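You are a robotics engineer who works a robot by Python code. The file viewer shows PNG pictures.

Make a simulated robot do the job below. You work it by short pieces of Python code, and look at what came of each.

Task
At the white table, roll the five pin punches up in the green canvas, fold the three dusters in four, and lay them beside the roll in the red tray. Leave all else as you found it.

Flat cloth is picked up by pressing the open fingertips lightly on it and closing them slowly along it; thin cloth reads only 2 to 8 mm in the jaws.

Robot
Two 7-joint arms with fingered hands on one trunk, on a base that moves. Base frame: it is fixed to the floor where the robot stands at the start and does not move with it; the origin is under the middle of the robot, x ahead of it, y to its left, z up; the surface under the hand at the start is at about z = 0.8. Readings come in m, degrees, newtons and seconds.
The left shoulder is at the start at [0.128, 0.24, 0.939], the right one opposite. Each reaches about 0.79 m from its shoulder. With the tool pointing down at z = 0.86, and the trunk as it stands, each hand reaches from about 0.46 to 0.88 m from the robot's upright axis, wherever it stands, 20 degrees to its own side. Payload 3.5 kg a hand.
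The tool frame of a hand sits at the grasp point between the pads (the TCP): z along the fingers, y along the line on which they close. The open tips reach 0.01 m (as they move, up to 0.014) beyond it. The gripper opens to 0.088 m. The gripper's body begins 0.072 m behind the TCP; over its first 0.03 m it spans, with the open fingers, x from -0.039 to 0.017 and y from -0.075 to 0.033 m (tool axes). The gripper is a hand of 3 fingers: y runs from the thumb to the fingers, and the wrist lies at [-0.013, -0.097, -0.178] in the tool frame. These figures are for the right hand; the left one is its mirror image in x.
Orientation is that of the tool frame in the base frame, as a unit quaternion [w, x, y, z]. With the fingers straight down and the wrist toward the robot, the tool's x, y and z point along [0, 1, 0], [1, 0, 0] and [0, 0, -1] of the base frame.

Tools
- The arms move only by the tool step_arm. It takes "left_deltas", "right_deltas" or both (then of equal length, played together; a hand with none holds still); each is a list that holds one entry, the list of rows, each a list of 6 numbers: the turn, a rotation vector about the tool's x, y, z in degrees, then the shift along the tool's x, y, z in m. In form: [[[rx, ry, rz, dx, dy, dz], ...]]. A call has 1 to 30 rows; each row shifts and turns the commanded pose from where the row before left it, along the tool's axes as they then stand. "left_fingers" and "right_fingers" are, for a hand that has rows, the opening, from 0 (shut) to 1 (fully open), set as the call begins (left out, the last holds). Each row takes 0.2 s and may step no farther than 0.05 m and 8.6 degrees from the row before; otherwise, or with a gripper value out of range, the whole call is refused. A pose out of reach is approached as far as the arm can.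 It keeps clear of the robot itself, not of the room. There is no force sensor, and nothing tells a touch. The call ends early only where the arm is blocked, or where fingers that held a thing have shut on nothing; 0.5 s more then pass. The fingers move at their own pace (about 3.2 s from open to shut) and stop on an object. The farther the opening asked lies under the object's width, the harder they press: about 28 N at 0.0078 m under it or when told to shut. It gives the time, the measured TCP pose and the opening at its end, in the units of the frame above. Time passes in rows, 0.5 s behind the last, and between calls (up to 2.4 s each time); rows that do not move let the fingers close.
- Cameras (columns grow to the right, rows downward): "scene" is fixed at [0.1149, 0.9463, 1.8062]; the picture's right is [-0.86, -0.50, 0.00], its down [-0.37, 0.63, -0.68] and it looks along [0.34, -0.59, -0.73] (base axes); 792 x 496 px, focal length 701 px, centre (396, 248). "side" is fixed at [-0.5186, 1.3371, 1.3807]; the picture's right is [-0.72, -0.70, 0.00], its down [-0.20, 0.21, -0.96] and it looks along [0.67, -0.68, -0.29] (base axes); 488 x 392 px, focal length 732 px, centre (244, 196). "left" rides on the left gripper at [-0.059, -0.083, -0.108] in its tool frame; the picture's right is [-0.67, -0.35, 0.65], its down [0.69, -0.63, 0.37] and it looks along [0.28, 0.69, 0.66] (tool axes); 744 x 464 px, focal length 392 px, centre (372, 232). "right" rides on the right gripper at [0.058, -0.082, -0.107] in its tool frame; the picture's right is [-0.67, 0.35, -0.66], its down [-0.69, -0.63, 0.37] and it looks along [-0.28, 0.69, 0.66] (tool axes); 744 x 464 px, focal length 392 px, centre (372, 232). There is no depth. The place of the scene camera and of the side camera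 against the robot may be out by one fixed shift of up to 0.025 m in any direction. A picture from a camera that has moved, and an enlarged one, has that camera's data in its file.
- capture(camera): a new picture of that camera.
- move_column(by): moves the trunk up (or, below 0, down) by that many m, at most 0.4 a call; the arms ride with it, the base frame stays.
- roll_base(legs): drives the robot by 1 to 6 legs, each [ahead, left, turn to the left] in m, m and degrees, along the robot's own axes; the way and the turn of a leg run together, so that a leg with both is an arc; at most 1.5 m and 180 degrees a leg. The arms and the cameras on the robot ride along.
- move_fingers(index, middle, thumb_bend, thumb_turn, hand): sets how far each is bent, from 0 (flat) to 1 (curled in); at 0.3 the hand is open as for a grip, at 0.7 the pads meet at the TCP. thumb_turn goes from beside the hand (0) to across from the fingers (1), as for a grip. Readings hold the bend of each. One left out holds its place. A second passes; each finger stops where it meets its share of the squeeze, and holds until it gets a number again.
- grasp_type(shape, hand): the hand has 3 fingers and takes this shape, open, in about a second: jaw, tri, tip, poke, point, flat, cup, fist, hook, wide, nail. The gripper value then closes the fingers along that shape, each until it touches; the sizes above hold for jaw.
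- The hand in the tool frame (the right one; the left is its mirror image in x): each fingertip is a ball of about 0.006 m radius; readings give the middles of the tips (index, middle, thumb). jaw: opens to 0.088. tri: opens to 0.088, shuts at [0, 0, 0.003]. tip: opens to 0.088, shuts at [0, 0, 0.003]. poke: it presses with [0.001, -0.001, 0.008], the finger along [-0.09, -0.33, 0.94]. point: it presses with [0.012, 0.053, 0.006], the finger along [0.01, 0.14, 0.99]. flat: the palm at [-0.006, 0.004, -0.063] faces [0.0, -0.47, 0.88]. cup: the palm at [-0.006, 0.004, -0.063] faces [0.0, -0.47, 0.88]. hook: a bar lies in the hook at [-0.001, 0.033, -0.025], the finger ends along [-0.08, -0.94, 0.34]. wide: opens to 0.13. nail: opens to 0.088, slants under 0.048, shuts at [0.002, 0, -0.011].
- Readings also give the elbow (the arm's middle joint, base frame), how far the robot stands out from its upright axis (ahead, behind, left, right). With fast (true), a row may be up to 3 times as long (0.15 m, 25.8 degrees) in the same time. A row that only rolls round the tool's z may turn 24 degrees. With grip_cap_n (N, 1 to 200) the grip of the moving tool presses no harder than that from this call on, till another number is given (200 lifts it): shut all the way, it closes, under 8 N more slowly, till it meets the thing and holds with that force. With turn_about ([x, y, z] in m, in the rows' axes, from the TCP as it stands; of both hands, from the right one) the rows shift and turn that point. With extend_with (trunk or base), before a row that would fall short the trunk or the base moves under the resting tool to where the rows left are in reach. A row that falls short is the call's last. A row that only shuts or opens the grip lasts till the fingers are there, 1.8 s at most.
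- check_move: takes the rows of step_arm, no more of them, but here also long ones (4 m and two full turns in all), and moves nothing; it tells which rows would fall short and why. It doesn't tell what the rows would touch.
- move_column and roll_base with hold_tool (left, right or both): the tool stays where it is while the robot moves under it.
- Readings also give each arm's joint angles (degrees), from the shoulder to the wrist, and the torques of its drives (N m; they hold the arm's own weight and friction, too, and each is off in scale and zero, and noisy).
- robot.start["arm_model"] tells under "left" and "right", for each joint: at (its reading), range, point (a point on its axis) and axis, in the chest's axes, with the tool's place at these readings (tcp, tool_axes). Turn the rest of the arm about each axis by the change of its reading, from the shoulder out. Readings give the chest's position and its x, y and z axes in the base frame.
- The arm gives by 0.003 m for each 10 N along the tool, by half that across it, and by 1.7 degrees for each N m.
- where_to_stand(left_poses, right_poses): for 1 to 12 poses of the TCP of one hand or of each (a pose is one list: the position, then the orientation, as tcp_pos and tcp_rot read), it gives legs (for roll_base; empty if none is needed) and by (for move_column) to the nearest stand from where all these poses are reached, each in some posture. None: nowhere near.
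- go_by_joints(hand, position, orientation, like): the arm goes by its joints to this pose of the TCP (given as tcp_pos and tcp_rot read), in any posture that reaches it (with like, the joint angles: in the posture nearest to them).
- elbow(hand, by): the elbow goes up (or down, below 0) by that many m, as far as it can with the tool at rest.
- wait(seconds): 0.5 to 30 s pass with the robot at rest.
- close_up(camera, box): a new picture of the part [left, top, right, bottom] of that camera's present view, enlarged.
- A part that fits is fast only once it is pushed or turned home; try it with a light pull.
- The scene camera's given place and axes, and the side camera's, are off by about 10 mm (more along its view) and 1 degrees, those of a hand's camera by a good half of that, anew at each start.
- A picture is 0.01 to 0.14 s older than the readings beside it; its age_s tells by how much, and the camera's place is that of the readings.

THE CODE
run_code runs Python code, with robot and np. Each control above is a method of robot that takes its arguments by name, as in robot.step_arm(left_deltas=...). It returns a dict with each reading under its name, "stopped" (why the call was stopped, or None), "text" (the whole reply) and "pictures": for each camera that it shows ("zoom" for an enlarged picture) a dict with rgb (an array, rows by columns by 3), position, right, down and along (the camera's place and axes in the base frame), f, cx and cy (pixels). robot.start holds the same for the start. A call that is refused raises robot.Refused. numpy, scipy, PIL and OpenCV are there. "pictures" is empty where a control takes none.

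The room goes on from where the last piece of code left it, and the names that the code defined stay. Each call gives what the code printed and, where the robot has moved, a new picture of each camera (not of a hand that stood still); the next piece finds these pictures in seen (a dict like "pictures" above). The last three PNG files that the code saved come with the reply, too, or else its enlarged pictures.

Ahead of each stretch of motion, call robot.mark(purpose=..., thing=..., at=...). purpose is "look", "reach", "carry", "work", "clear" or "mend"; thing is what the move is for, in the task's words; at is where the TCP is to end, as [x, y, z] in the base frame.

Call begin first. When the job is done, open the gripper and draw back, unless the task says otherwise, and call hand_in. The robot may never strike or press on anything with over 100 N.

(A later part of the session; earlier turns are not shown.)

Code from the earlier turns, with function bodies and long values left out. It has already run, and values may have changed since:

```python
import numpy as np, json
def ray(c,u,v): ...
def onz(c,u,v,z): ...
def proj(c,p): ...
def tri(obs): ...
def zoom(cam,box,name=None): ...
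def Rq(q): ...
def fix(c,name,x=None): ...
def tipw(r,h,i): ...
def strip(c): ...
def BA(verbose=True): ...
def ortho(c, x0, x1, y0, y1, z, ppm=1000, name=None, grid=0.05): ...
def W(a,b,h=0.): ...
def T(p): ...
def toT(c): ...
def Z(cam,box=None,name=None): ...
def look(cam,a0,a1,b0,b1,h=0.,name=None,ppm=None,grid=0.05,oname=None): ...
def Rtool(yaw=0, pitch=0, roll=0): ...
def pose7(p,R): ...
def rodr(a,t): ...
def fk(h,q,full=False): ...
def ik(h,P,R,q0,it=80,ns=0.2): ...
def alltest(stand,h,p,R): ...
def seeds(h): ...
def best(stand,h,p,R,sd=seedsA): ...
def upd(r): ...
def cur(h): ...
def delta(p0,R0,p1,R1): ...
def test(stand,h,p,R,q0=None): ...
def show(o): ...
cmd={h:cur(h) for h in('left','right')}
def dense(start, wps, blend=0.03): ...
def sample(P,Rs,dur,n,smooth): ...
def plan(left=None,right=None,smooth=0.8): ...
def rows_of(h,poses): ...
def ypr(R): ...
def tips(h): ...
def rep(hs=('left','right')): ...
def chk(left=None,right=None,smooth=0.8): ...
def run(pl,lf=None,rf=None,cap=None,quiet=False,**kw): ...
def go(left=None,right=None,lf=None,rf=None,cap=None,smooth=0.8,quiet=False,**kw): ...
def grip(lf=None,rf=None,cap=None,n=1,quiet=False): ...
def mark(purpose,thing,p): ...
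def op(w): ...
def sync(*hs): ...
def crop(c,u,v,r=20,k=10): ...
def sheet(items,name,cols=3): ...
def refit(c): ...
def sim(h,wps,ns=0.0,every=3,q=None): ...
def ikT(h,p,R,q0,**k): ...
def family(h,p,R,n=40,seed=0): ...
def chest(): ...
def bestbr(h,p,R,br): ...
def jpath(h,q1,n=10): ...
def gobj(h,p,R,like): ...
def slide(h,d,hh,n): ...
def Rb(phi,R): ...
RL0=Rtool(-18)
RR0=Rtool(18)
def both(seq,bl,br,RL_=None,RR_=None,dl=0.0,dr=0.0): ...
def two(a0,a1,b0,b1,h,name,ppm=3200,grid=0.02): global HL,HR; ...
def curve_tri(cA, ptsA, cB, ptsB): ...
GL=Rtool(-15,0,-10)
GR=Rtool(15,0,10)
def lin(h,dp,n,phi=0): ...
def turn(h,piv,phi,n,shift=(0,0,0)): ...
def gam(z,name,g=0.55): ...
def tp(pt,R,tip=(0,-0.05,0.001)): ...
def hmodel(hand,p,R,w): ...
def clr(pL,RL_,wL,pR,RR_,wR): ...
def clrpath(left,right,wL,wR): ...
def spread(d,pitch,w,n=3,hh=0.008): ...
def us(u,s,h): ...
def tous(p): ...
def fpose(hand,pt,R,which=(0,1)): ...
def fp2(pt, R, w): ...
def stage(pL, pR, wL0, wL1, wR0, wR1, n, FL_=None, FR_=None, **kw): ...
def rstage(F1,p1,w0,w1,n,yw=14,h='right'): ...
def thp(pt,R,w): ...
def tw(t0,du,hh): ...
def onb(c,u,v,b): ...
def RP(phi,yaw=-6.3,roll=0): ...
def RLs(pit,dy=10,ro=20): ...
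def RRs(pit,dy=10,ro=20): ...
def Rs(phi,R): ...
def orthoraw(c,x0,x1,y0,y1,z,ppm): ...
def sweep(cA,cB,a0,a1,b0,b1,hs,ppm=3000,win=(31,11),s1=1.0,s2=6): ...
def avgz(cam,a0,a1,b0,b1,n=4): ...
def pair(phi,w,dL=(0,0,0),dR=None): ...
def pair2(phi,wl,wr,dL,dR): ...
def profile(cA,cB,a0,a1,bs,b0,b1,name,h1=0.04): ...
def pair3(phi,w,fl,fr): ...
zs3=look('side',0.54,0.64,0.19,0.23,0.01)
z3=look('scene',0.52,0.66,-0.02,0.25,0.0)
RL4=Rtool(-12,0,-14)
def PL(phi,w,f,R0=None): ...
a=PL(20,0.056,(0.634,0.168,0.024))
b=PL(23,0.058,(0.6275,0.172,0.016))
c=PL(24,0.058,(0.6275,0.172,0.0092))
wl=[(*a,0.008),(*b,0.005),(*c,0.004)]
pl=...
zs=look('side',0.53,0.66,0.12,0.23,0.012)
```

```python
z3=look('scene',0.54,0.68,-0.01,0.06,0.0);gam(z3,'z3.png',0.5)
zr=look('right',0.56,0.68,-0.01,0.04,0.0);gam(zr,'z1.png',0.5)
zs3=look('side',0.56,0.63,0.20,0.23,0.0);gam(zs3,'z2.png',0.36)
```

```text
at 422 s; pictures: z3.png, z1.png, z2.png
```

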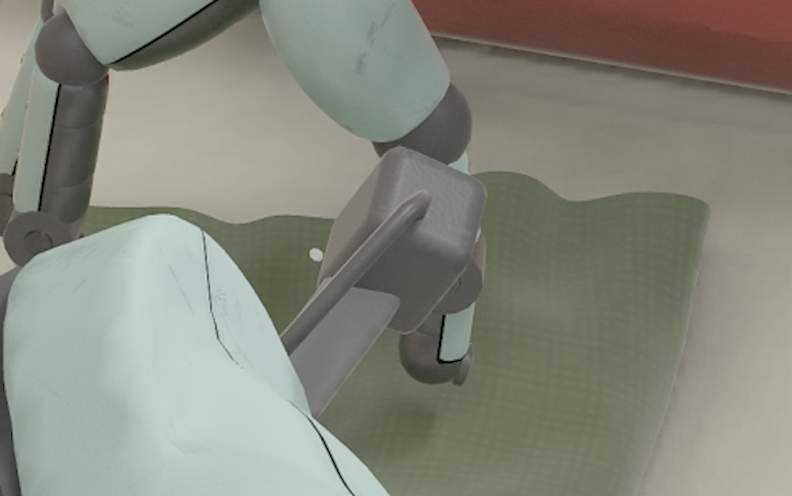

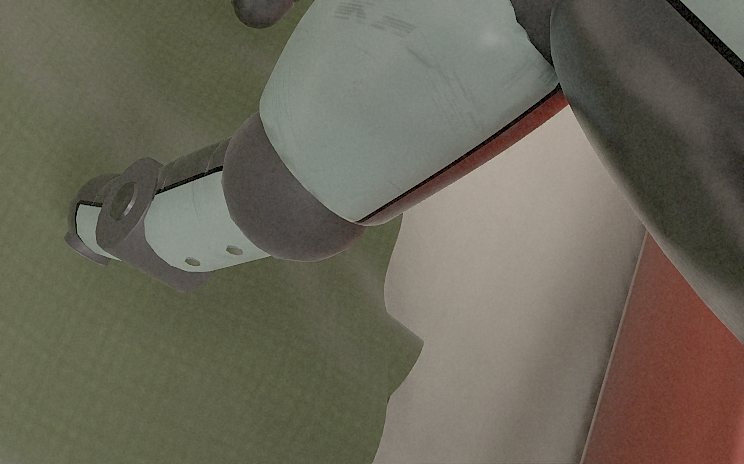

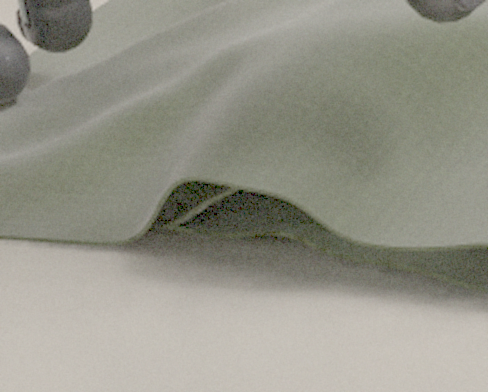

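```python
print(ypr(RL0),ypr(RR0),GL,GR)
RLp=Rtool(-16,-0.7);RRp=Rtool(16,-0.7)
pl_=np.array([0.656,0.196,0.0072]);pr_=np.array([0.661,0.060,0.0072])
p=cmd['left'][0]
wl=[(p+[0.008,0.002,0.014],Rb(12,RL4),0.006),((0.655,0.196,0.034),Rtool(-16,-2,-2),0.008),((0.656,0.196,0.022),RLp,0.006)]
wr=[((0.636,0.068,0.042),Rtool(11,-6,12),0.008),((0.660,0.060,0.034),RRp,0.008),((0.661,0.060,0.022),RRp,0.006)]
print(clrpath(wl,wr,0.05,0.04),clr(pl_,RLp,0.03,pr_,RRp,0.03))
chk(wl+[(pl_,RLp,0.005)],wr+[(pr_,RRp,0.005)])
wl2=wl+[(pl_,RLp,0.005),((0.61,0.196,0.075),RLp,0.02),((0.55,0.196,0.098),RLp,0.02),((0.465,0.196,0.03),RLp,0.02)]
wr2=wr+[(pr_,RRp,0.005),((0.61,0.06,0.075),RRp,0.02),((0.55,0.06,0.098),RRp,0.02),((0.465,0.06,0.03),RRp,0.02)]
chk(wl2,wr2);sim('left',wl2,every=5);sim('right',wr2,every=5)
```

```text
[-18.  -0.   0.] [18. -0.  0.] [[ 0.2549  0.9659 -0.0449]
 [ 0.9513 -0.2588 -0.1677]
 [-0.1736  0.     -0.9848]] [[-0.2549  0.9659 -0.0449]
 [ 0.9513  0.2588  0.1677]
 [ 0.1736  0.     -0.9848]]
(np.float64(0.025), 12, 12) (np.float64(0.025), 12, 12)
14 rows: every row is in reach
left fingertips at the last pose, as now bent (base frame): [[0.622, 0.366, 0.805], [0.624, 0.38, 0.804], [0.527, 0.37, 0.807]]
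right fingertips at the last pose, as now bent (base frame): [[0.641, 0.262, 0.802], [0.649, 0.25, 0.802], [0.592, 0.225, 0.804]]
27 rows: every row is in reach
left fingertips at the last pose, as now bent (base frame): [[0.439, 0.312, 0.828], [0.441, 0.326, 0.828], [0.344, 0.317, 0.83]]
right fingertips at the last pose, as now bent (base frame): [[0.453, 0.208, 0.825], [0.461, 0.196, 0.825], [0.404, 0.171, 0.827]]
0 [0.62 0.19 0.03] err 0.000 m 54 [ 78  31 -68  58  99 -67  55] el [0.36 0.43 0.26] wr [0.59 0.26 0.22]
5 [0.64 0.19 0.04] err 0.000 m 56 [ 80  33 -72  64  82 -60  58] el [0.36 0.43 0.27] wr [0.58 0.25 0.22]
10 [0.66 0.2  0.02] err 0.000 m 54 [ 79  31 -75  63  70 -56  59] el [0.36 0.42 0.26] wr [0.57 0.23 0.2 ]
15 [0.62 0.2  0.06] err 0.000 m 61 [ 81  38 -75  79  70 -65  70] el [0.36 0.46 0.29] wr [0.54 0.23 0.23]
20 [0.54 0.2  0.09] err 0.000 m 40 [ 82  47 -75 104  71 -77  89] el [0.35 0.5  0.31] wr [0.46 0.23 0.27]
25 [0.47 0.2  0.03] err 0.000 m 28 [ 74  48 -80 116  59 -83 103] el [0.33 0.51 0.27] wr [0.38 0.23 0.21]
26 [0.46 0.2  0.03] err 0.000 m 27 [ 74  48 -80 117  58 -83 104] el [0.33 0.51 0.27] wr [0.38 0.23 0.21]
0 [0.62 0.08 0.04] err 0.000 m 47 [ 61  24 -33  69  71 -82  61] el [ 0.33 -0.16  0.18] wr [ 0.57 -0.01  0.22]
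5 [0.65 0.06 0.04] err 0.000 m 46 [ 65  23 -39  65  59 -77  50] el [ 0.34 -0.15  0.19] wr [0.57 0.02 0.22]
10 [0.66 0.06 0.01] err 0.000 m 44 [ 64  21 -42  61  55 -71  46] el [ 0.34 -0.14  0.19] wr [0.57 0.02 0.19]
15 [0.61 0.06 0.07] err 0.000 m 51 [ 61  28 -39  83  61 -90  60] el [ 0.33 -0.18  0.19] wr [0.52 0.02 0.25]
20 [0.53 0.06 0.08] err 0.000 m 37 [  54   32  -40  107   64 -105   76] el [ 0.3  -0.21  0.17] wr [0.44 0.02 0.26]
25 [0.46 0.06 0.03] err 0.000 m 27 [  44   33  -44  117   56 -105   82] el [ 0.26 -0.23  0.13] wr [0.38 0.02 0.21]
at 422 s; pictures: scene, side
```

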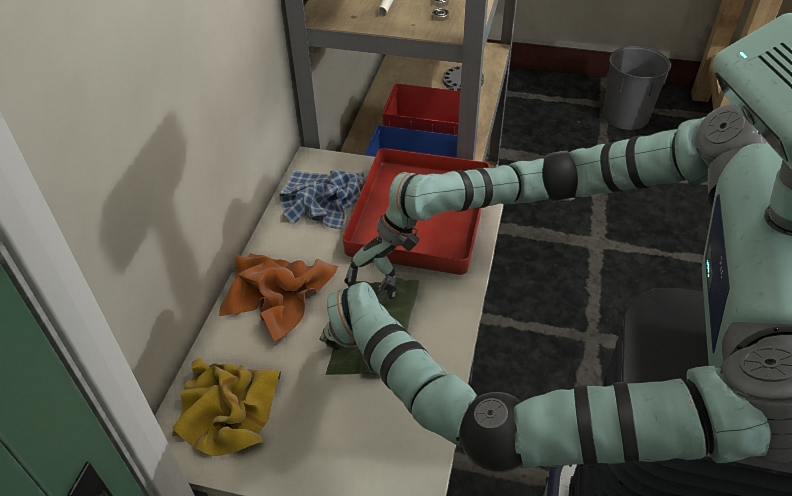

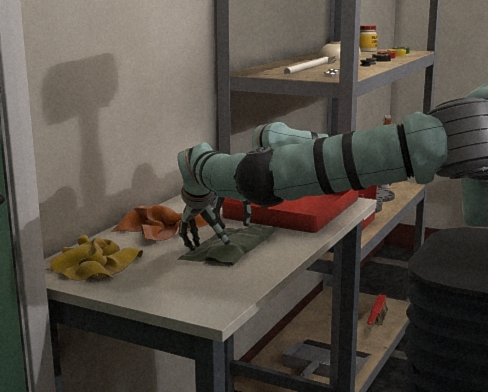

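```python
mark('reach','green canvas tail',pr_)
go(wl,wr,lf=op(0.031),rf=op(0.031),cap=12)
two(0.56,0.70,-0.02,0.26,0.003,'o1.png',3200)
```

```text
left p [0.6556 0.1953 0.0229] ypr [-16.   -0.6  -0.3] off [-0.4 -0.7  0.9] w 0.0315 el [0.36 0.43 0.27] q [ 80  32 -76  66  71 -57  62]
    tips [[0.6747, 0.1846, 0.0195], [0.6781, 0.1984, 0.0198], [0.634, 0.2016, 0.0221]] bend [0.56, 0.56, 0.55, 1.0]
right p [0.6623 0.0597 0.0209] ypr [15.9 -1.   0.1] off [ 1.3 -0.3 -1.1] w 0.0319 el [ 0.34 -0.14  0.19] q [ 65  22 -41  63  56 -74  47]
    tips [[0.6819, 0.0707, 0.0184], [0.6851, 0.056, 0.0175], [0.6416, 0.0537, 0.0194]] bend [0.56, 0.56, 0.55, 1.0]
at 424 s; pictures: scene, right, left, side, o1.png
```

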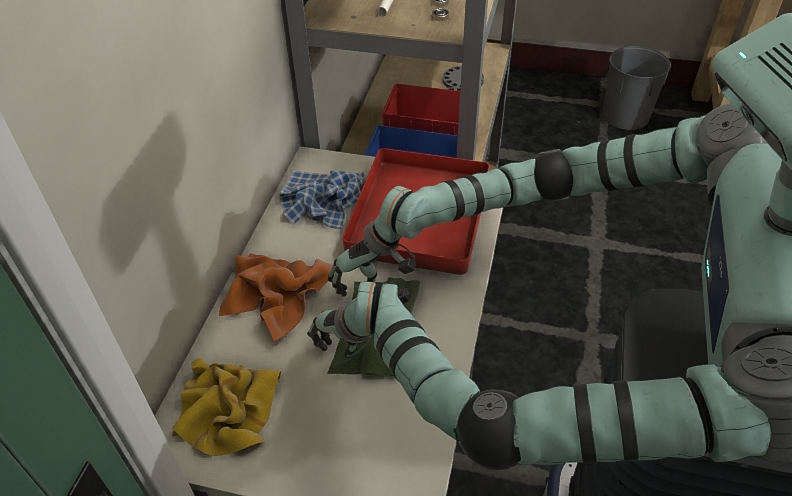

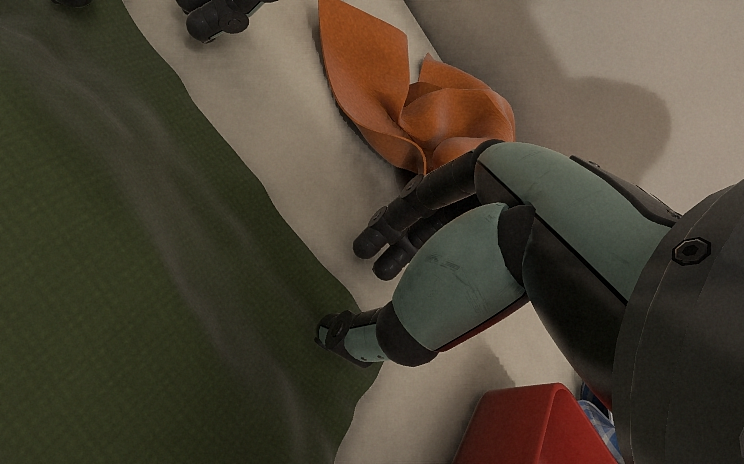

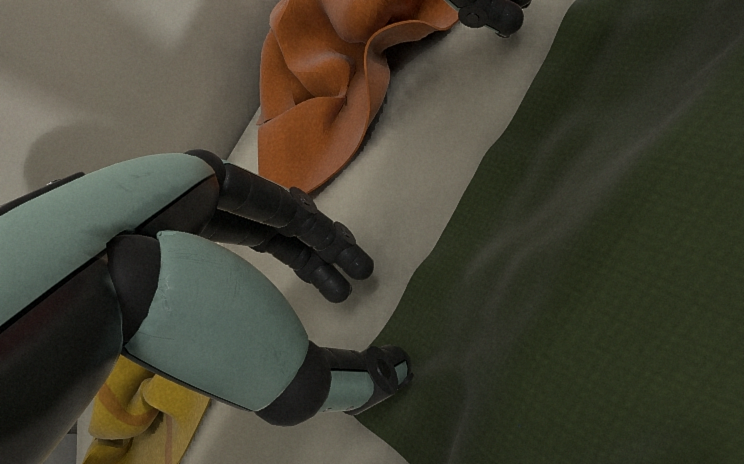

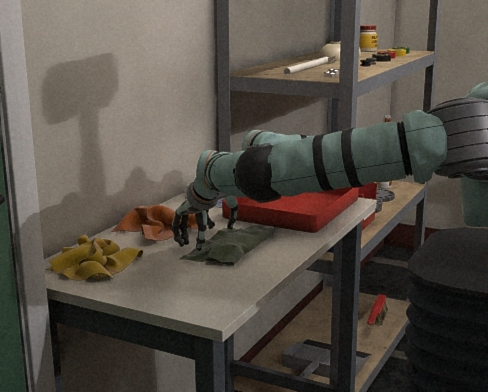

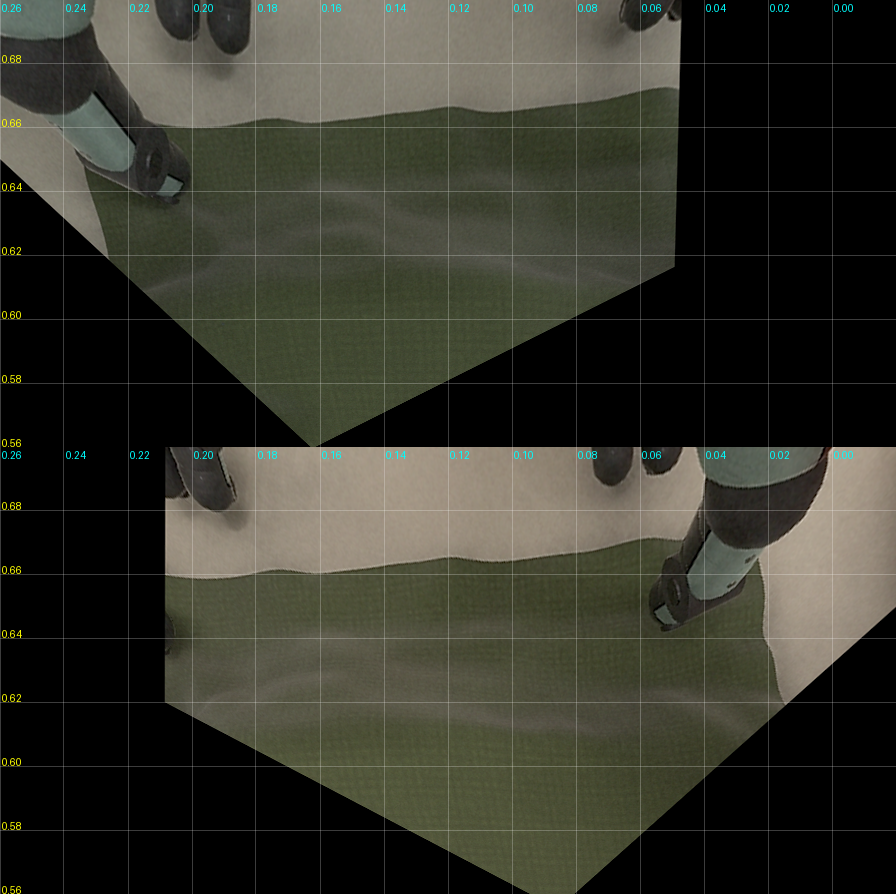

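```python
go([((0.654,0.196,0.0066),RLp,0.005)],[((0.6595,0.060,0.0078),RRp,0.005)],quiet=True)
try: run({'left':slide('left',-0.014,0.0068,6)+[(slide('left',-0.014,0.0068,6)[-1])]*3,'right':slide('right',-0.014,0.0080,6)+[(slide('right',-0.014,0.0080,6)[-1])]*3},lf=0,rf=0,cap=7)
except RuntimeError as e: print(e)
zs=look('side',0.58,0.68,0.12,0.23,0.005);gam(zs,'z2.png',0.42)
```

```text
left p [0.6404 0.1988 0.0107] ypr [-16.   -0.8   0. ] off [-0.1 -1.   3.9] w 0.0 el [0.36 0.44 0.26] q [ 79  34 -77  70  68 -58  65]
    tips [[0.6417, 0.1941, 0.0064], [0.6433, 0.2084, 0.0069], [0.6333, 0.201, 0.0062]] bend [0.7, 0.71, 0.7, 1.0]
right p [0.6468 0.0565 0.0103] ypr [15.9 -0.7  0.1] off [0.8 0.3 2.3] w 0.0 el [ 0.33 -0.15  0.18] q [ 61  23 -41  68  54 -74  49]
    tips [[0.6484, 0.0638, 0.0065], [0.6498, 0.047, 0.0069], [0.6395, 0.0537, 0.0066]] bend [0.68, 0.71, 0.7, 1.0]
at 428 s; pictures: scene, right, left, side, z2.png
```

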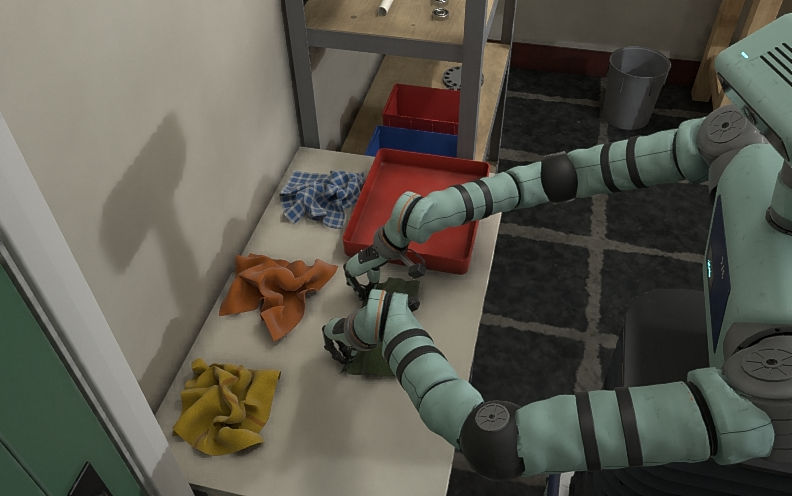

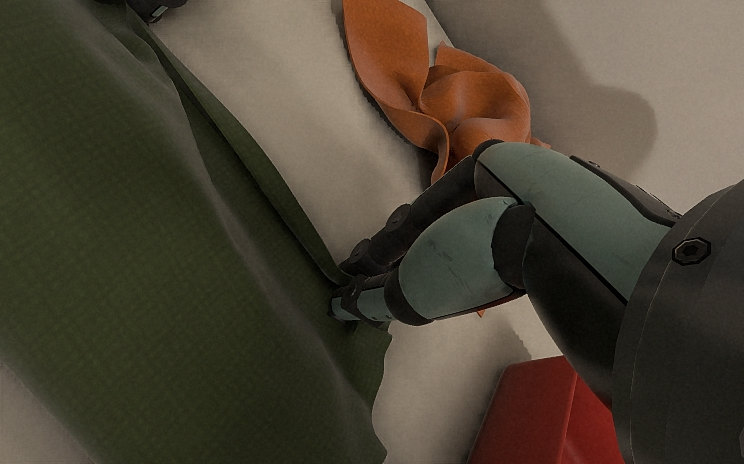

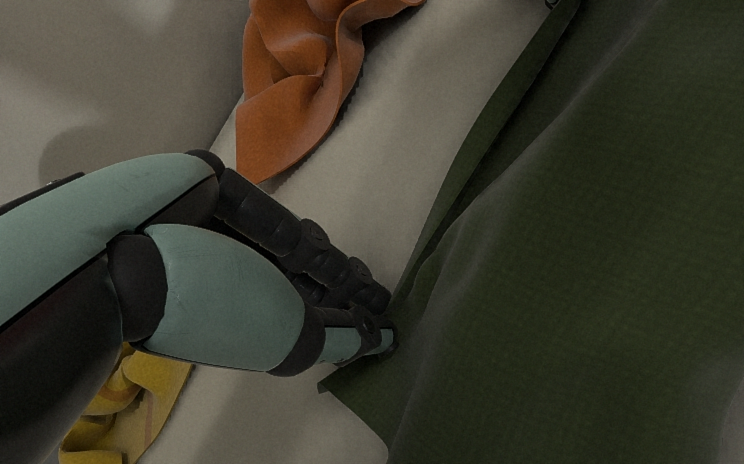

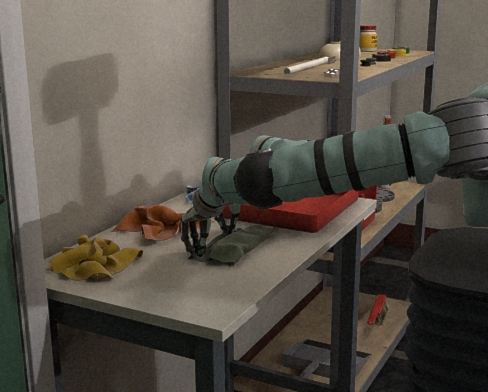

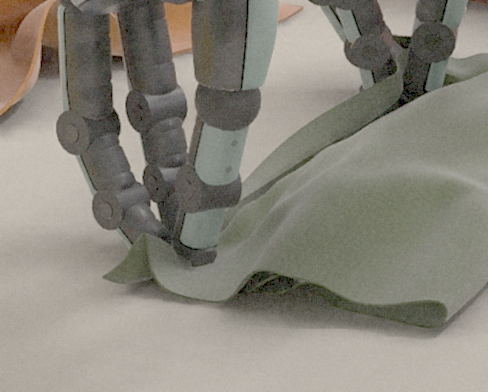

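```python
def arcpts(c,r,th0,th1,n): return [(c[0]+r*np.cos(np.radians(t)),c[1]+r*np.sin(np.radians(t))) for t in np.linspace(th0,th1,n)]
ap=[(0.638,0.025)]+arcpts((0.553,0.012),0.088,30,145,6)
wl=[((a,0.196-0.004*min(1,i/3),h),RLp,0.012 if i else 0.006) for i,(a,h) in enumerate(ap)]
wr=[((a+0.004*max(0,1-i/3),0.056-0.004*min(1,i/3),h),RRp,0.012 if i else 0.006) for i,(a,h) in enumerate(ap)]
mark('mend','green canvas outer flap',wr[-1][0])
go(wl,wr)
zs=look('side',0.53,0.65,0.02,0.23,0.005);gam(zs,'z2.png',0.5)
z3=look('scene',0.52,0.66,-0.01,0.24,0.0);gam(z3,'z3.png',0.55)
```

```text
left p [0.4803 0.1917 0.064 ] ypr [-16.   -0.8   0.2] off [-0.7 -0.3  1.5] w 0.0 el [0.34 0.51 0.3 ] q [ 81  49 -80 117  65 -83 104]
    tips [[0.4833, 0.1863, 0.0592], [0.4826, 0.2003, 0.0601], [0.4739, 0.1936, 0.0599]] bend [0.69, 0.71, 0.7, 1.0]
right p [0.4825 0.052  0.0624] ypr [15.9 -0.7  0.1] off [ 1.5 -0.  -0.1] w 0.0 el [ 0.27 -0.23  0.15] q [  47   35  -41  118   63 -108   82]
    tips [[0.484, 0.0593, 0.0586], [0.4853, 0.0434, 0.058], [0.4755, 0.0504, 0.0597]] bend [0.69, 0.71, 0.7, 1.0]
at 433 s; pictures: scene, right, left, side, z2.png, z3.png
```

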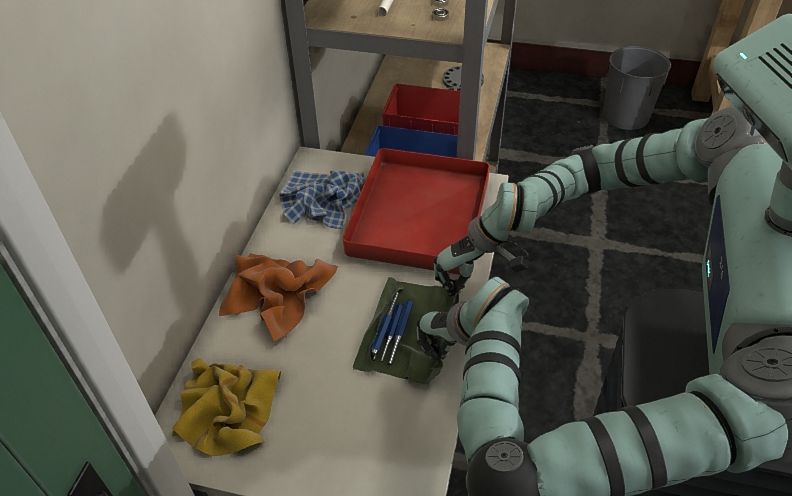

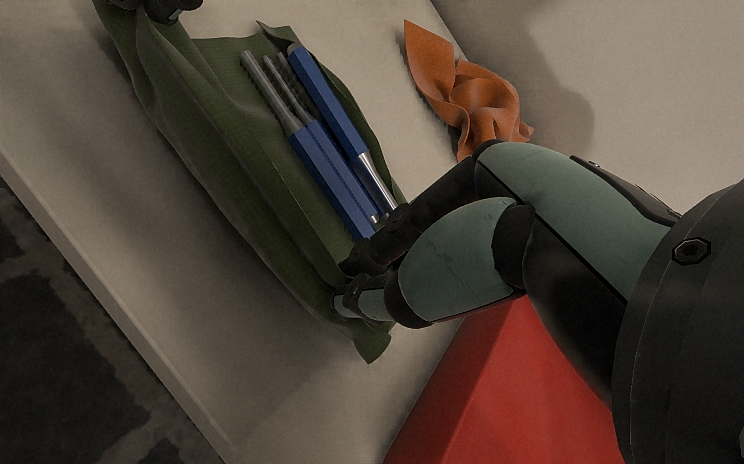

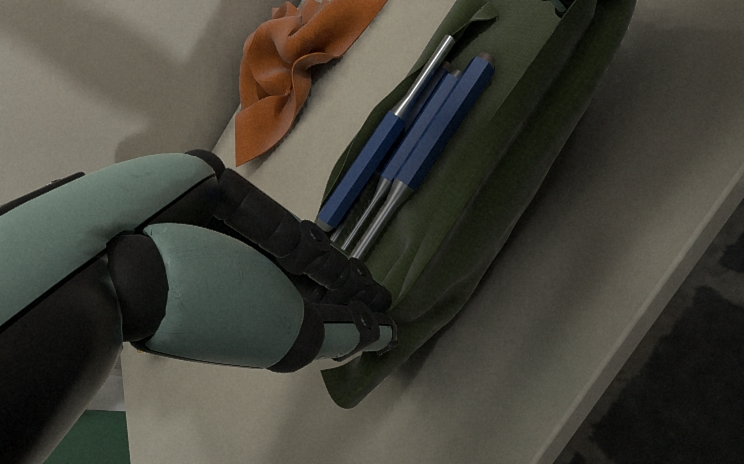

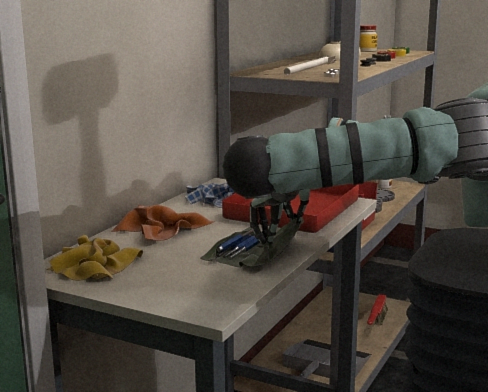

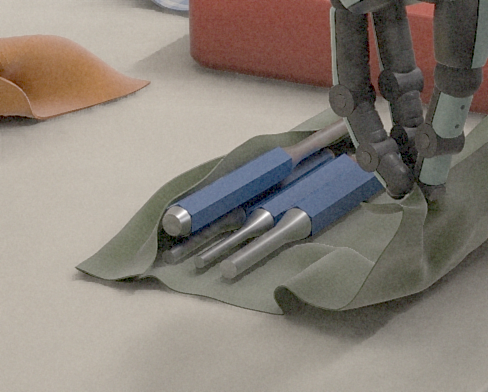

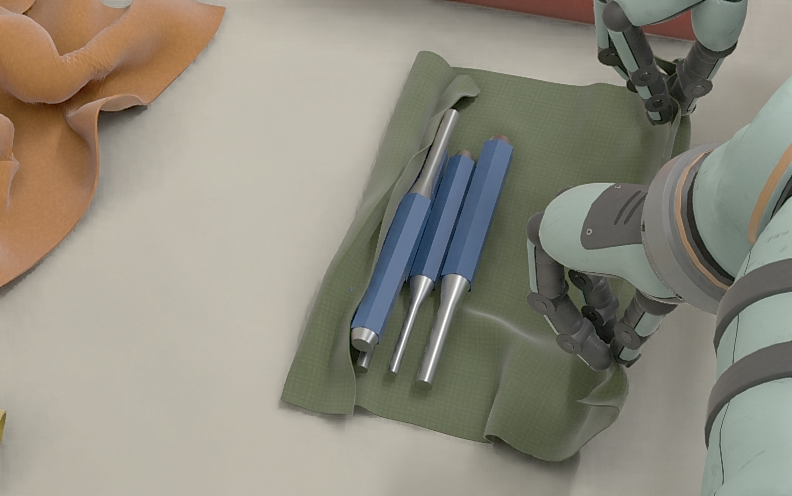

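```python
z3=look('scene',0.55,0.65,0.0,0.23,0.0);ortho(z3,0.52,0.66,-0.01,0.24,0.012,4000,'o1.png',0.02)
zl=look('left',0.55,0.65,0.0,0.23,0.0);gam(zl,'z1.png',0.5)
zr=look('right',0.55,0.65,0.06,0.23,0.0);gam(zr,'z2.png',0.5)
```

```text
at 433 s; pictures: o1.png, z1.png, z2.png
```

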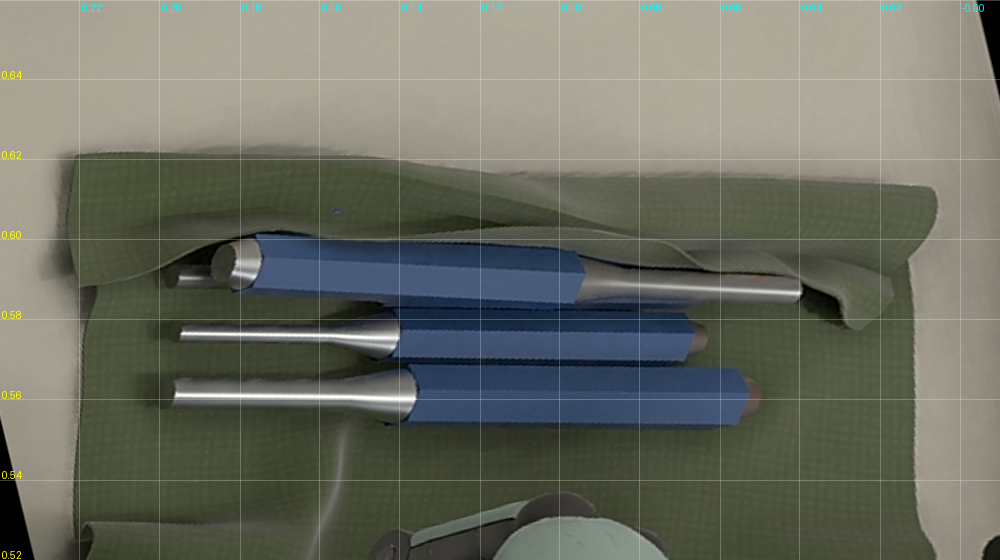

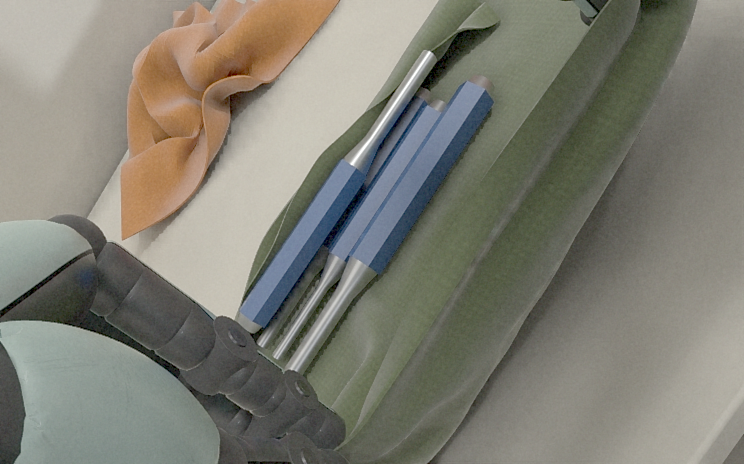

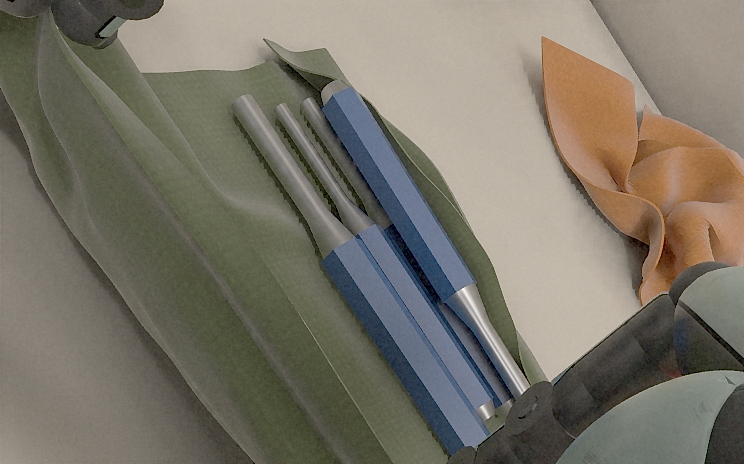

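```python
import types
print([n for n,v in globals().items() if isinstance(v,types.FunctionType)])
zs_=Z('side');
print('P3 tip',tri([(zr,243,101),(zs,229,270)]))
print('P5 tip',tri([(zr,281,107),(zs,201,262)]))
print('P4 tip',tri([(zr,306,102),(zs,170,257)]))
print('P1 head',tri([(zr,331,88),(zs,174,222)]))
print('P1 tip',onz(zl,429,53,0.021),'P3 head',onz(zl,482,82,0.009),'P5 head',onz(zl,438,102,0.008),'P4 head',onz(zl,424,92,0.008))
```

```text
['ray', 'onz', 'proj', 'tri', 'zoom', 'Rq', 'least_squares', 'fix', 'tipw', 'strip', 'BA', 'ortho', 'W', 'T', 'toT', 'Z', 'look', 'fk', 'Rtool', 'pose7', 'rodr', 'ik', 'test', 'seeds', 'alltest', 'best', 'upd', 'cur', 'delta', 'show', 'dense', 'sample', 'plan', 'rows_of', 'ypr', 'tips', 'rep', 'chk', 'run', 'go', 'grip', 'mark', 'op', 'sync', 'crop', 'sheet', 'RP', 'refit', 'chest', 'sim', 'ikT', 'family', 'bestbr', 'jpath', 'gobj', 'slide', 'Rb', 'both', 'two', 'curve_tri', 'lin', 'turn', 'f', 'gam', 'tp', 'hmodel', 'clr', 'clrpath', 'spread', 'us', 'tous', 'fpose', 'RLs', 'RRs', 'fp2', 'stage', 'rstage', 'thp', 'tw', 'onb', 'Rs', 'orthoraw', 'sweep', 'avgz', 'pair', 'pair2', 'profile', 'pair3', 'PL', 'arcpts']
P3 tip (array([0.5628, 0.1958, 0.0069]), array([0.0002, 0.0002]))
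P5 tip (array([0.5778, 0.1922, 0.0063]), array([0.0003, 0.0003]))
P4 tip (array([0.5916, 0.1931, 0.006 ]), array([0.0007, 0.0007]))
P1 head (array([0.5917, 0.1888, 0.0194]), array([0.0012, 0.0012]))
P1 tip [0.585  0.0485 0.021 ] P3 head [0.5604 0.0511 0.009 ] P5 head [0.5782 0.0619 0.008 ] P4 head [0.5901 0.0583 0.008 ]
at 433 s; pictures: none, as the robot has not moved
```

```python
import linecache,re
keys=[k for k in linecache.cache if k.startswith('<')]
print(len(keys),keys[:5],keys[-3:])
hits=[k for k in keys if len(linecache.cache[k])>2 and any(('nail' in l or 'grasp_type' in l) for l in linecache.cache[k][2])]
print(hits)
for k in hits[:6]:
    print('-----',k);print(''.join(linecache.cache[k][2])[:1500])
```

```text
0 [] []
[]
at 433 s; pictures: none, as the robot has not moved
```

```python
mark('mend','green canvas outer flap',(0.451,0.052,0.014))
wl=[((0.463,0.192,0.040),RLp,0.01),((0.453,0.192,0.015),RLp,0.008)]
wr=[((0.462,0.052,0.040),RRp,0.01),((0.451,0.052,0.015),RRp,0.008)]
go(wl,wr,quiet=True)
z3=look('scene',0.43,0.66,-0.01,0.24,0.0);gam(z3,'z3.png',0.55)
two(0.42,0.64,-0.02,0.25,0.004,'o1.png',2400)
RLt=Rtool(-9,25);RRt=Rtool(9,25)
tl=lambda a,h,b=0.210:(thp((a,b,h),RLt,0.05),RLt)
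tr=lambda a,h,b=0.027:(thp((a,b,h),RRt,0.05),RRt)
wl=[((0.455,0.192,0.05),RLp,0.01),(*tl(0.52,0.05),0.02),(*tl(0.565,0.025),0.015),(*tl(0.573,0.009),0.006),(*tl(0.665,0.0085),0.01)]
wr=[((0.453,0.052,0.05),RRp,0.01),(*tr(0.51,0.05),0.02),(*tr(0.553,0.025),0.015),(*tr(0.560,0.009),0.006),(*tr(0.660,0.0085),0.01)]
print(clrpath(wl,wr,0.05,0.05));chk(wl,wr);sim('left',wl,every=5);sim('right',wr,every=5)
```

```text
(np.float64(0.029), 12, 12)
27 rows: every row is in reach
left fingertips at the last pose, as now bent (base frame): [[0.613, 0.386, 0.823], [0.608, 0.399, 0.822], [0.602, 0.389, 0.819]]
right fingertips at the last pose, as now bent (base frame): [[0.653, 0.229, 0.822], [0.657, 0.214, 0.821], [0.647, 0.22, 0.819]]
0 [0.45 0.19 0.02] err 0.000 m 26 [ 74  47 -83 118  56 -83 107] el [0.33 0.51 0.27] wr [0.37 0.23 0.2 ]
5 [0.49 0.2  0.06] err 0.000 m 25 [ 75  49 -81 119  51 -85 110] el [0.33 0.51 0.28] wr [0.37 0.24 0.22]
10 [0.57 0.21 0.05] err 0.000 m 37 [ 71  46 -81 107  26 -77 115] el [0.33 0.51 0.25] wr [0.41 0.24 0.17]
15 [0.6  0.21 0.03] err 0.000 m 48 [ 71  42 -83  96  21 -68 113] el [0.33 0.49 0.24] wr [0.44 0.24 0.15]
20 [0.65 0.21 0.02] err 0.000 m 61 [ 75  38 -84  83  21 -58 109] el [0.35 0.47 0.25] wr [0.49 0.24 0.15]
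25 [0.69 0.21 0.02] err 0.000 m 57 [ 78  34 -85  70  22 -48 105] el [0.36 0.44 0.26] wr [0.53 0.24 0.14]
0 [0.45 0.05 0.02] err 0.000 m 25 [  41   35  -45  119   54 -103   82] el [ 0.24 -0.24  0.12] wr [0.36 0.01 0.2 ]
5 [0.48 0.04 0.06] err 0.000 m 23 [  42   36  -42  121   47 -100   82] el [ 0.25 -0.24  0.13] wr [0.37 0.   0.22]
10 [0.57 0.03 0.05] err 0.000 m 35 [ 42  37 -45 109  20 -75  80] el [ 0.25 -0.24  0.13] wr [ 0.41 -0.01  0.17]
15 [0.6  0.03 0.03] err 0.000 m 45 [ 44  35 -47  99  17 -67  79] el [ 0.26 -0.23  0.13] wr [ 0.44 -0.01  0.15]
20 [0.65 0.03 0.02] err 0.000 m 56 [ 51  33 -48  87  18 -59  76] el [ 0.29 -0.21  0.15] wr [ 0.49 -0.01  0.15]
25 [0.69 0.03 0.02] err 0.000 m 53 [ 57  30 -49  74  19 -51  72] el [ 0.31 -0.19  0.17] wr [ 0.53 -0.01  0.14]
at 435 s; pictures: scene, right, left, side, z3.png, o1.png
```

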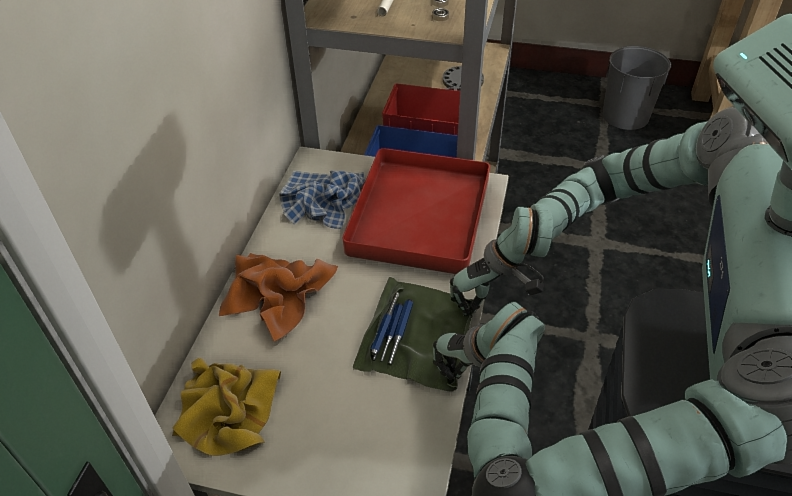

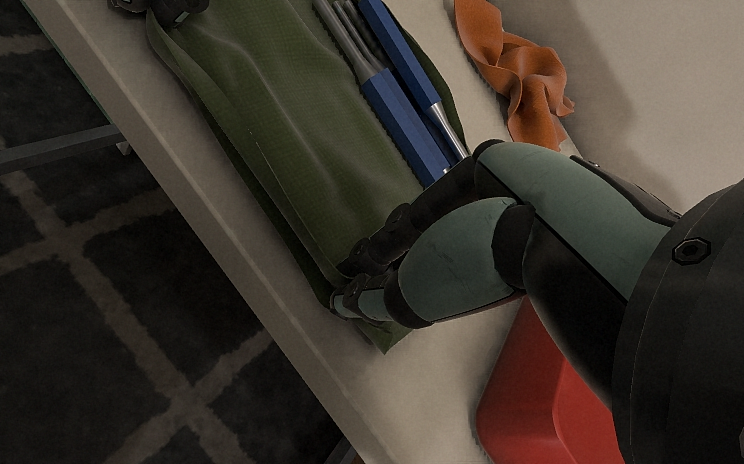

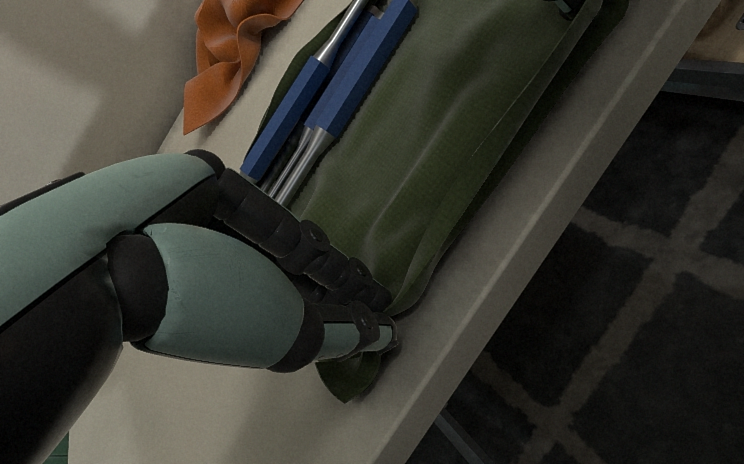

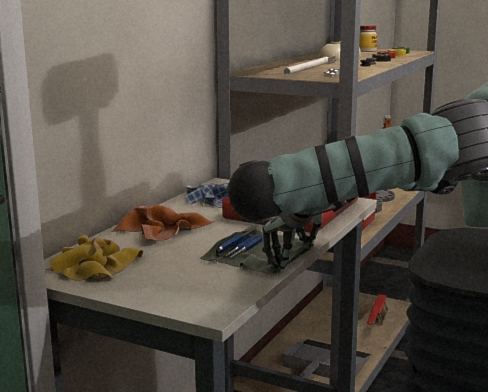

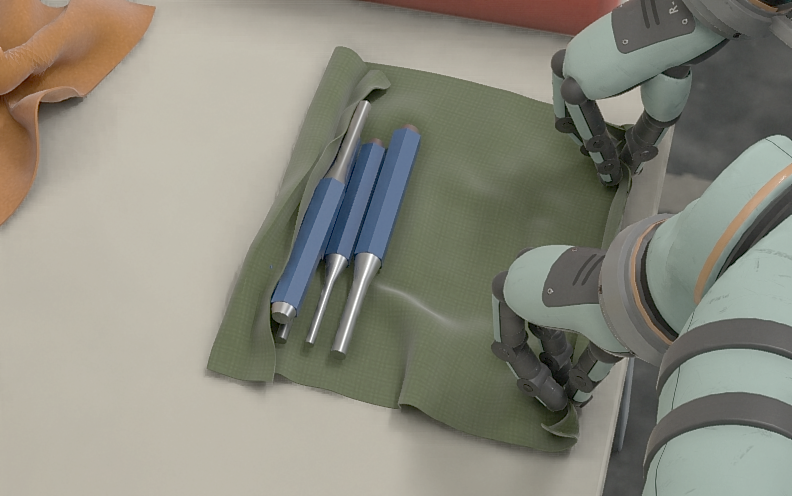

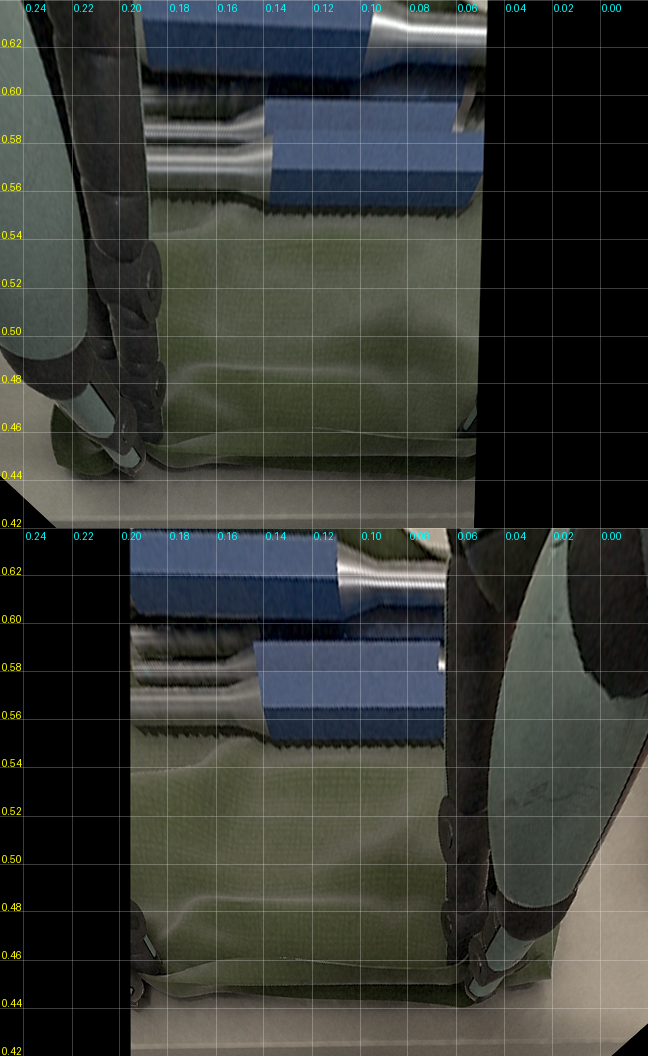

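```python
mark('clear','green canvas outer flap',(0.453,0.052,0.05))
def release(hs,w,n=3):
    kw={('lf' if h=='left' else 'rf'):op(w) for h in hs}
    try: run({h:[cmd[h]]*n for h in hs},quiet=True,**kw)
    except RuntimeError as e: print(e)
release(('left','right'),0.022,3)
mark('mend','green canvas far flap',tr(0.560,0.009)[0])
try: go(wl[:4],wr[:4],lf=op(0.05),rf=op(0.05),cap=12)
except RuntimeError as e: print(e)
z3=look('scene',0.43,0.66,-0.01,0.24,0.0);gam(z3,'z3.png',0.55)
zs=look('side',0.53,0.65,0.02,0.23,0.005);gam(zs,'z2.png',0.5)
```

```text
left p [0.599  0.2048 0.026 ] ypr [-9.2 24.8  0. ] off [-0.6 -1.   0.9] w 0.0494 el [0.33 0.49 0.25] q [ 72  42 -83  98  22 -70 114]
    tips [[0.6273, 0.1949, 0.0358], [0.6294, 0.2085, 0.0354], [0.5725, 0.2082, 0.0106]] bend [0.47, 0.47, 0.48, 1.0]
right p [0.5879 0.0308 0.0248] ypr [ 9.1 25.1  0. ] off [ 1.3 -0.4 -0.3] w 0.0486 el [ 0.25 -0.24  0.13] q [ 43  36 -47 102  16 -68  80]
    tips [[0.6152, 0.0405, 0.0347], [0.6188, 0.025, 0.0347], [0.5606, 0.0259, 0.0094]] bend [0.48, 0.47, 0.48, 1.0]
at 440 s; pictures: scene, right, left, side, z3.png, z2.png
```

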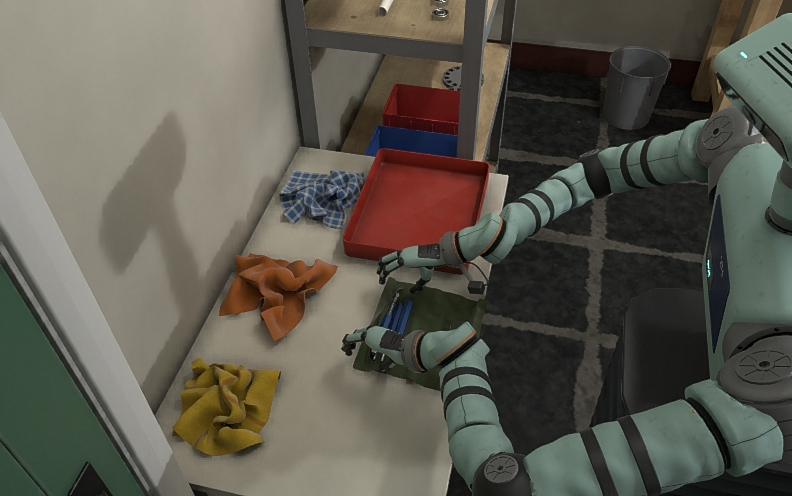

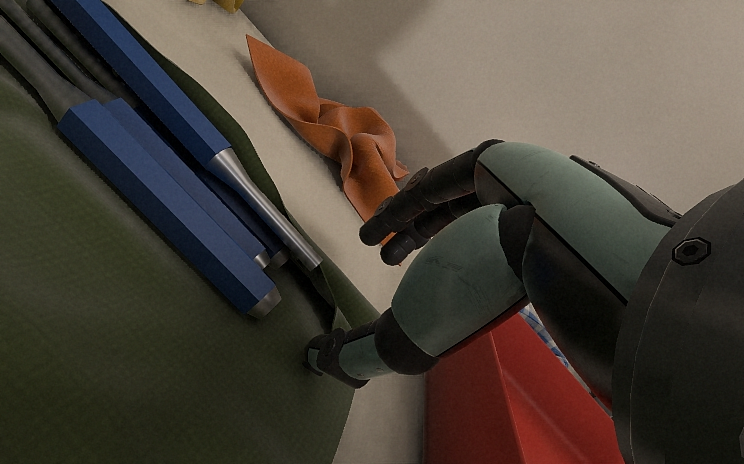

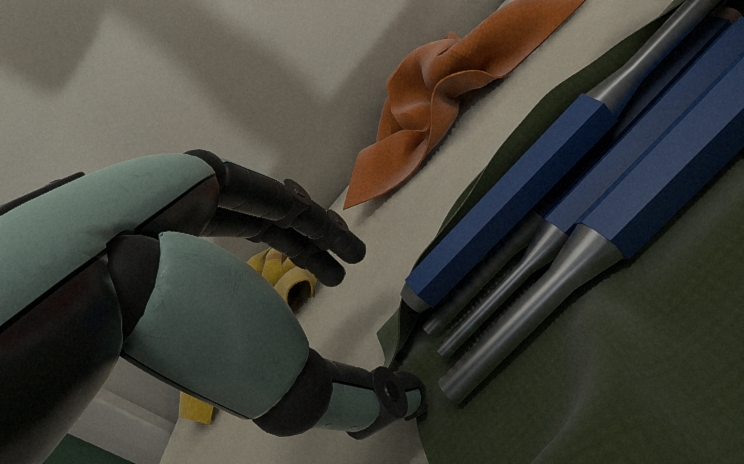

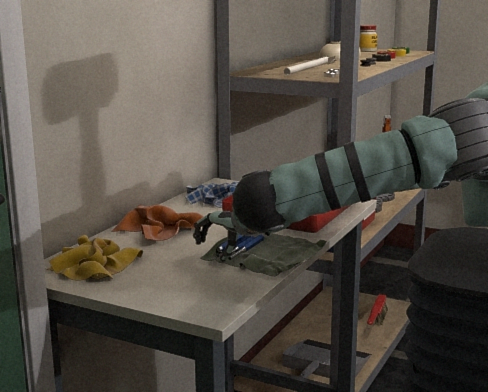

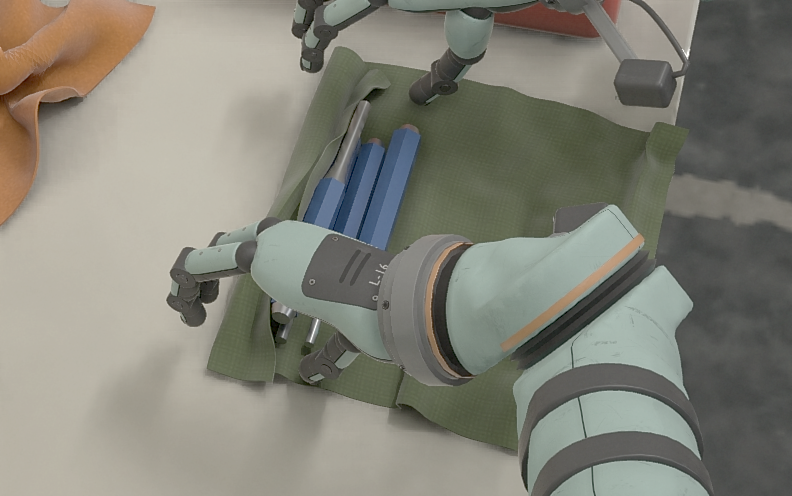

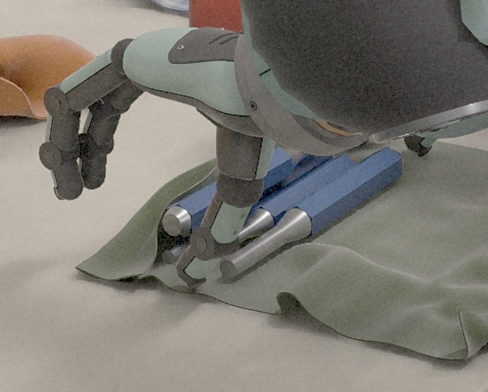

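```python
mark('mend','green canvas far flap',tr(0.665,0.008)[0])
go([(*tl(0.580,0.0068,0.2115),0.004),(*tl(0.668,0.0066,0.2115),0.009)],[(*tr(0.568,0.0080),0.004),(*tr(0.662,0.0078),0.009)])
z3=look('scene',0.52,0.70,-0.01,0.24,0.0);gam(z3,'z3.png',0.55)
zs=look('side',0.53,0.68,0.02,0.23,0.005);gam(zs,'z2.png',0.5)
```

```text
left p [0.6947 0.2058 0.0242] ypr [-9.1 24.8  0. ] off [ 0.1 -1.5  1.5] w 0.0494 el [0.36 0.44 0.26] q [ 78  34 -85  71  22 -48 104]
    tips [[0.723, 0.1959, 0.034], [0.725, 0.2095, 0.0336], [0.6682, 0.2091, 0.0088]] bend [0.47, 0.47, 0.48, 1.0]
right p [0.6891 0.0311 0.0235] ypr [ 9.2 25.  -0. ] off [ 0.5 -0.1 -0.4] w 0.049 el [ 0.31 -0.19  0.17] q [ 57  31 -50  75  19 -51  73]
    tips [[0.7164, 0.0407, 0.0334], [0.72, 0.0253, 0.0333], [0.6616, 0.0271, 0.0075]] bend [0.48, 0.47, 0.48, 1.0]
at 444 s; pictures: scene, right, left, side, z3.png, z2.png
```

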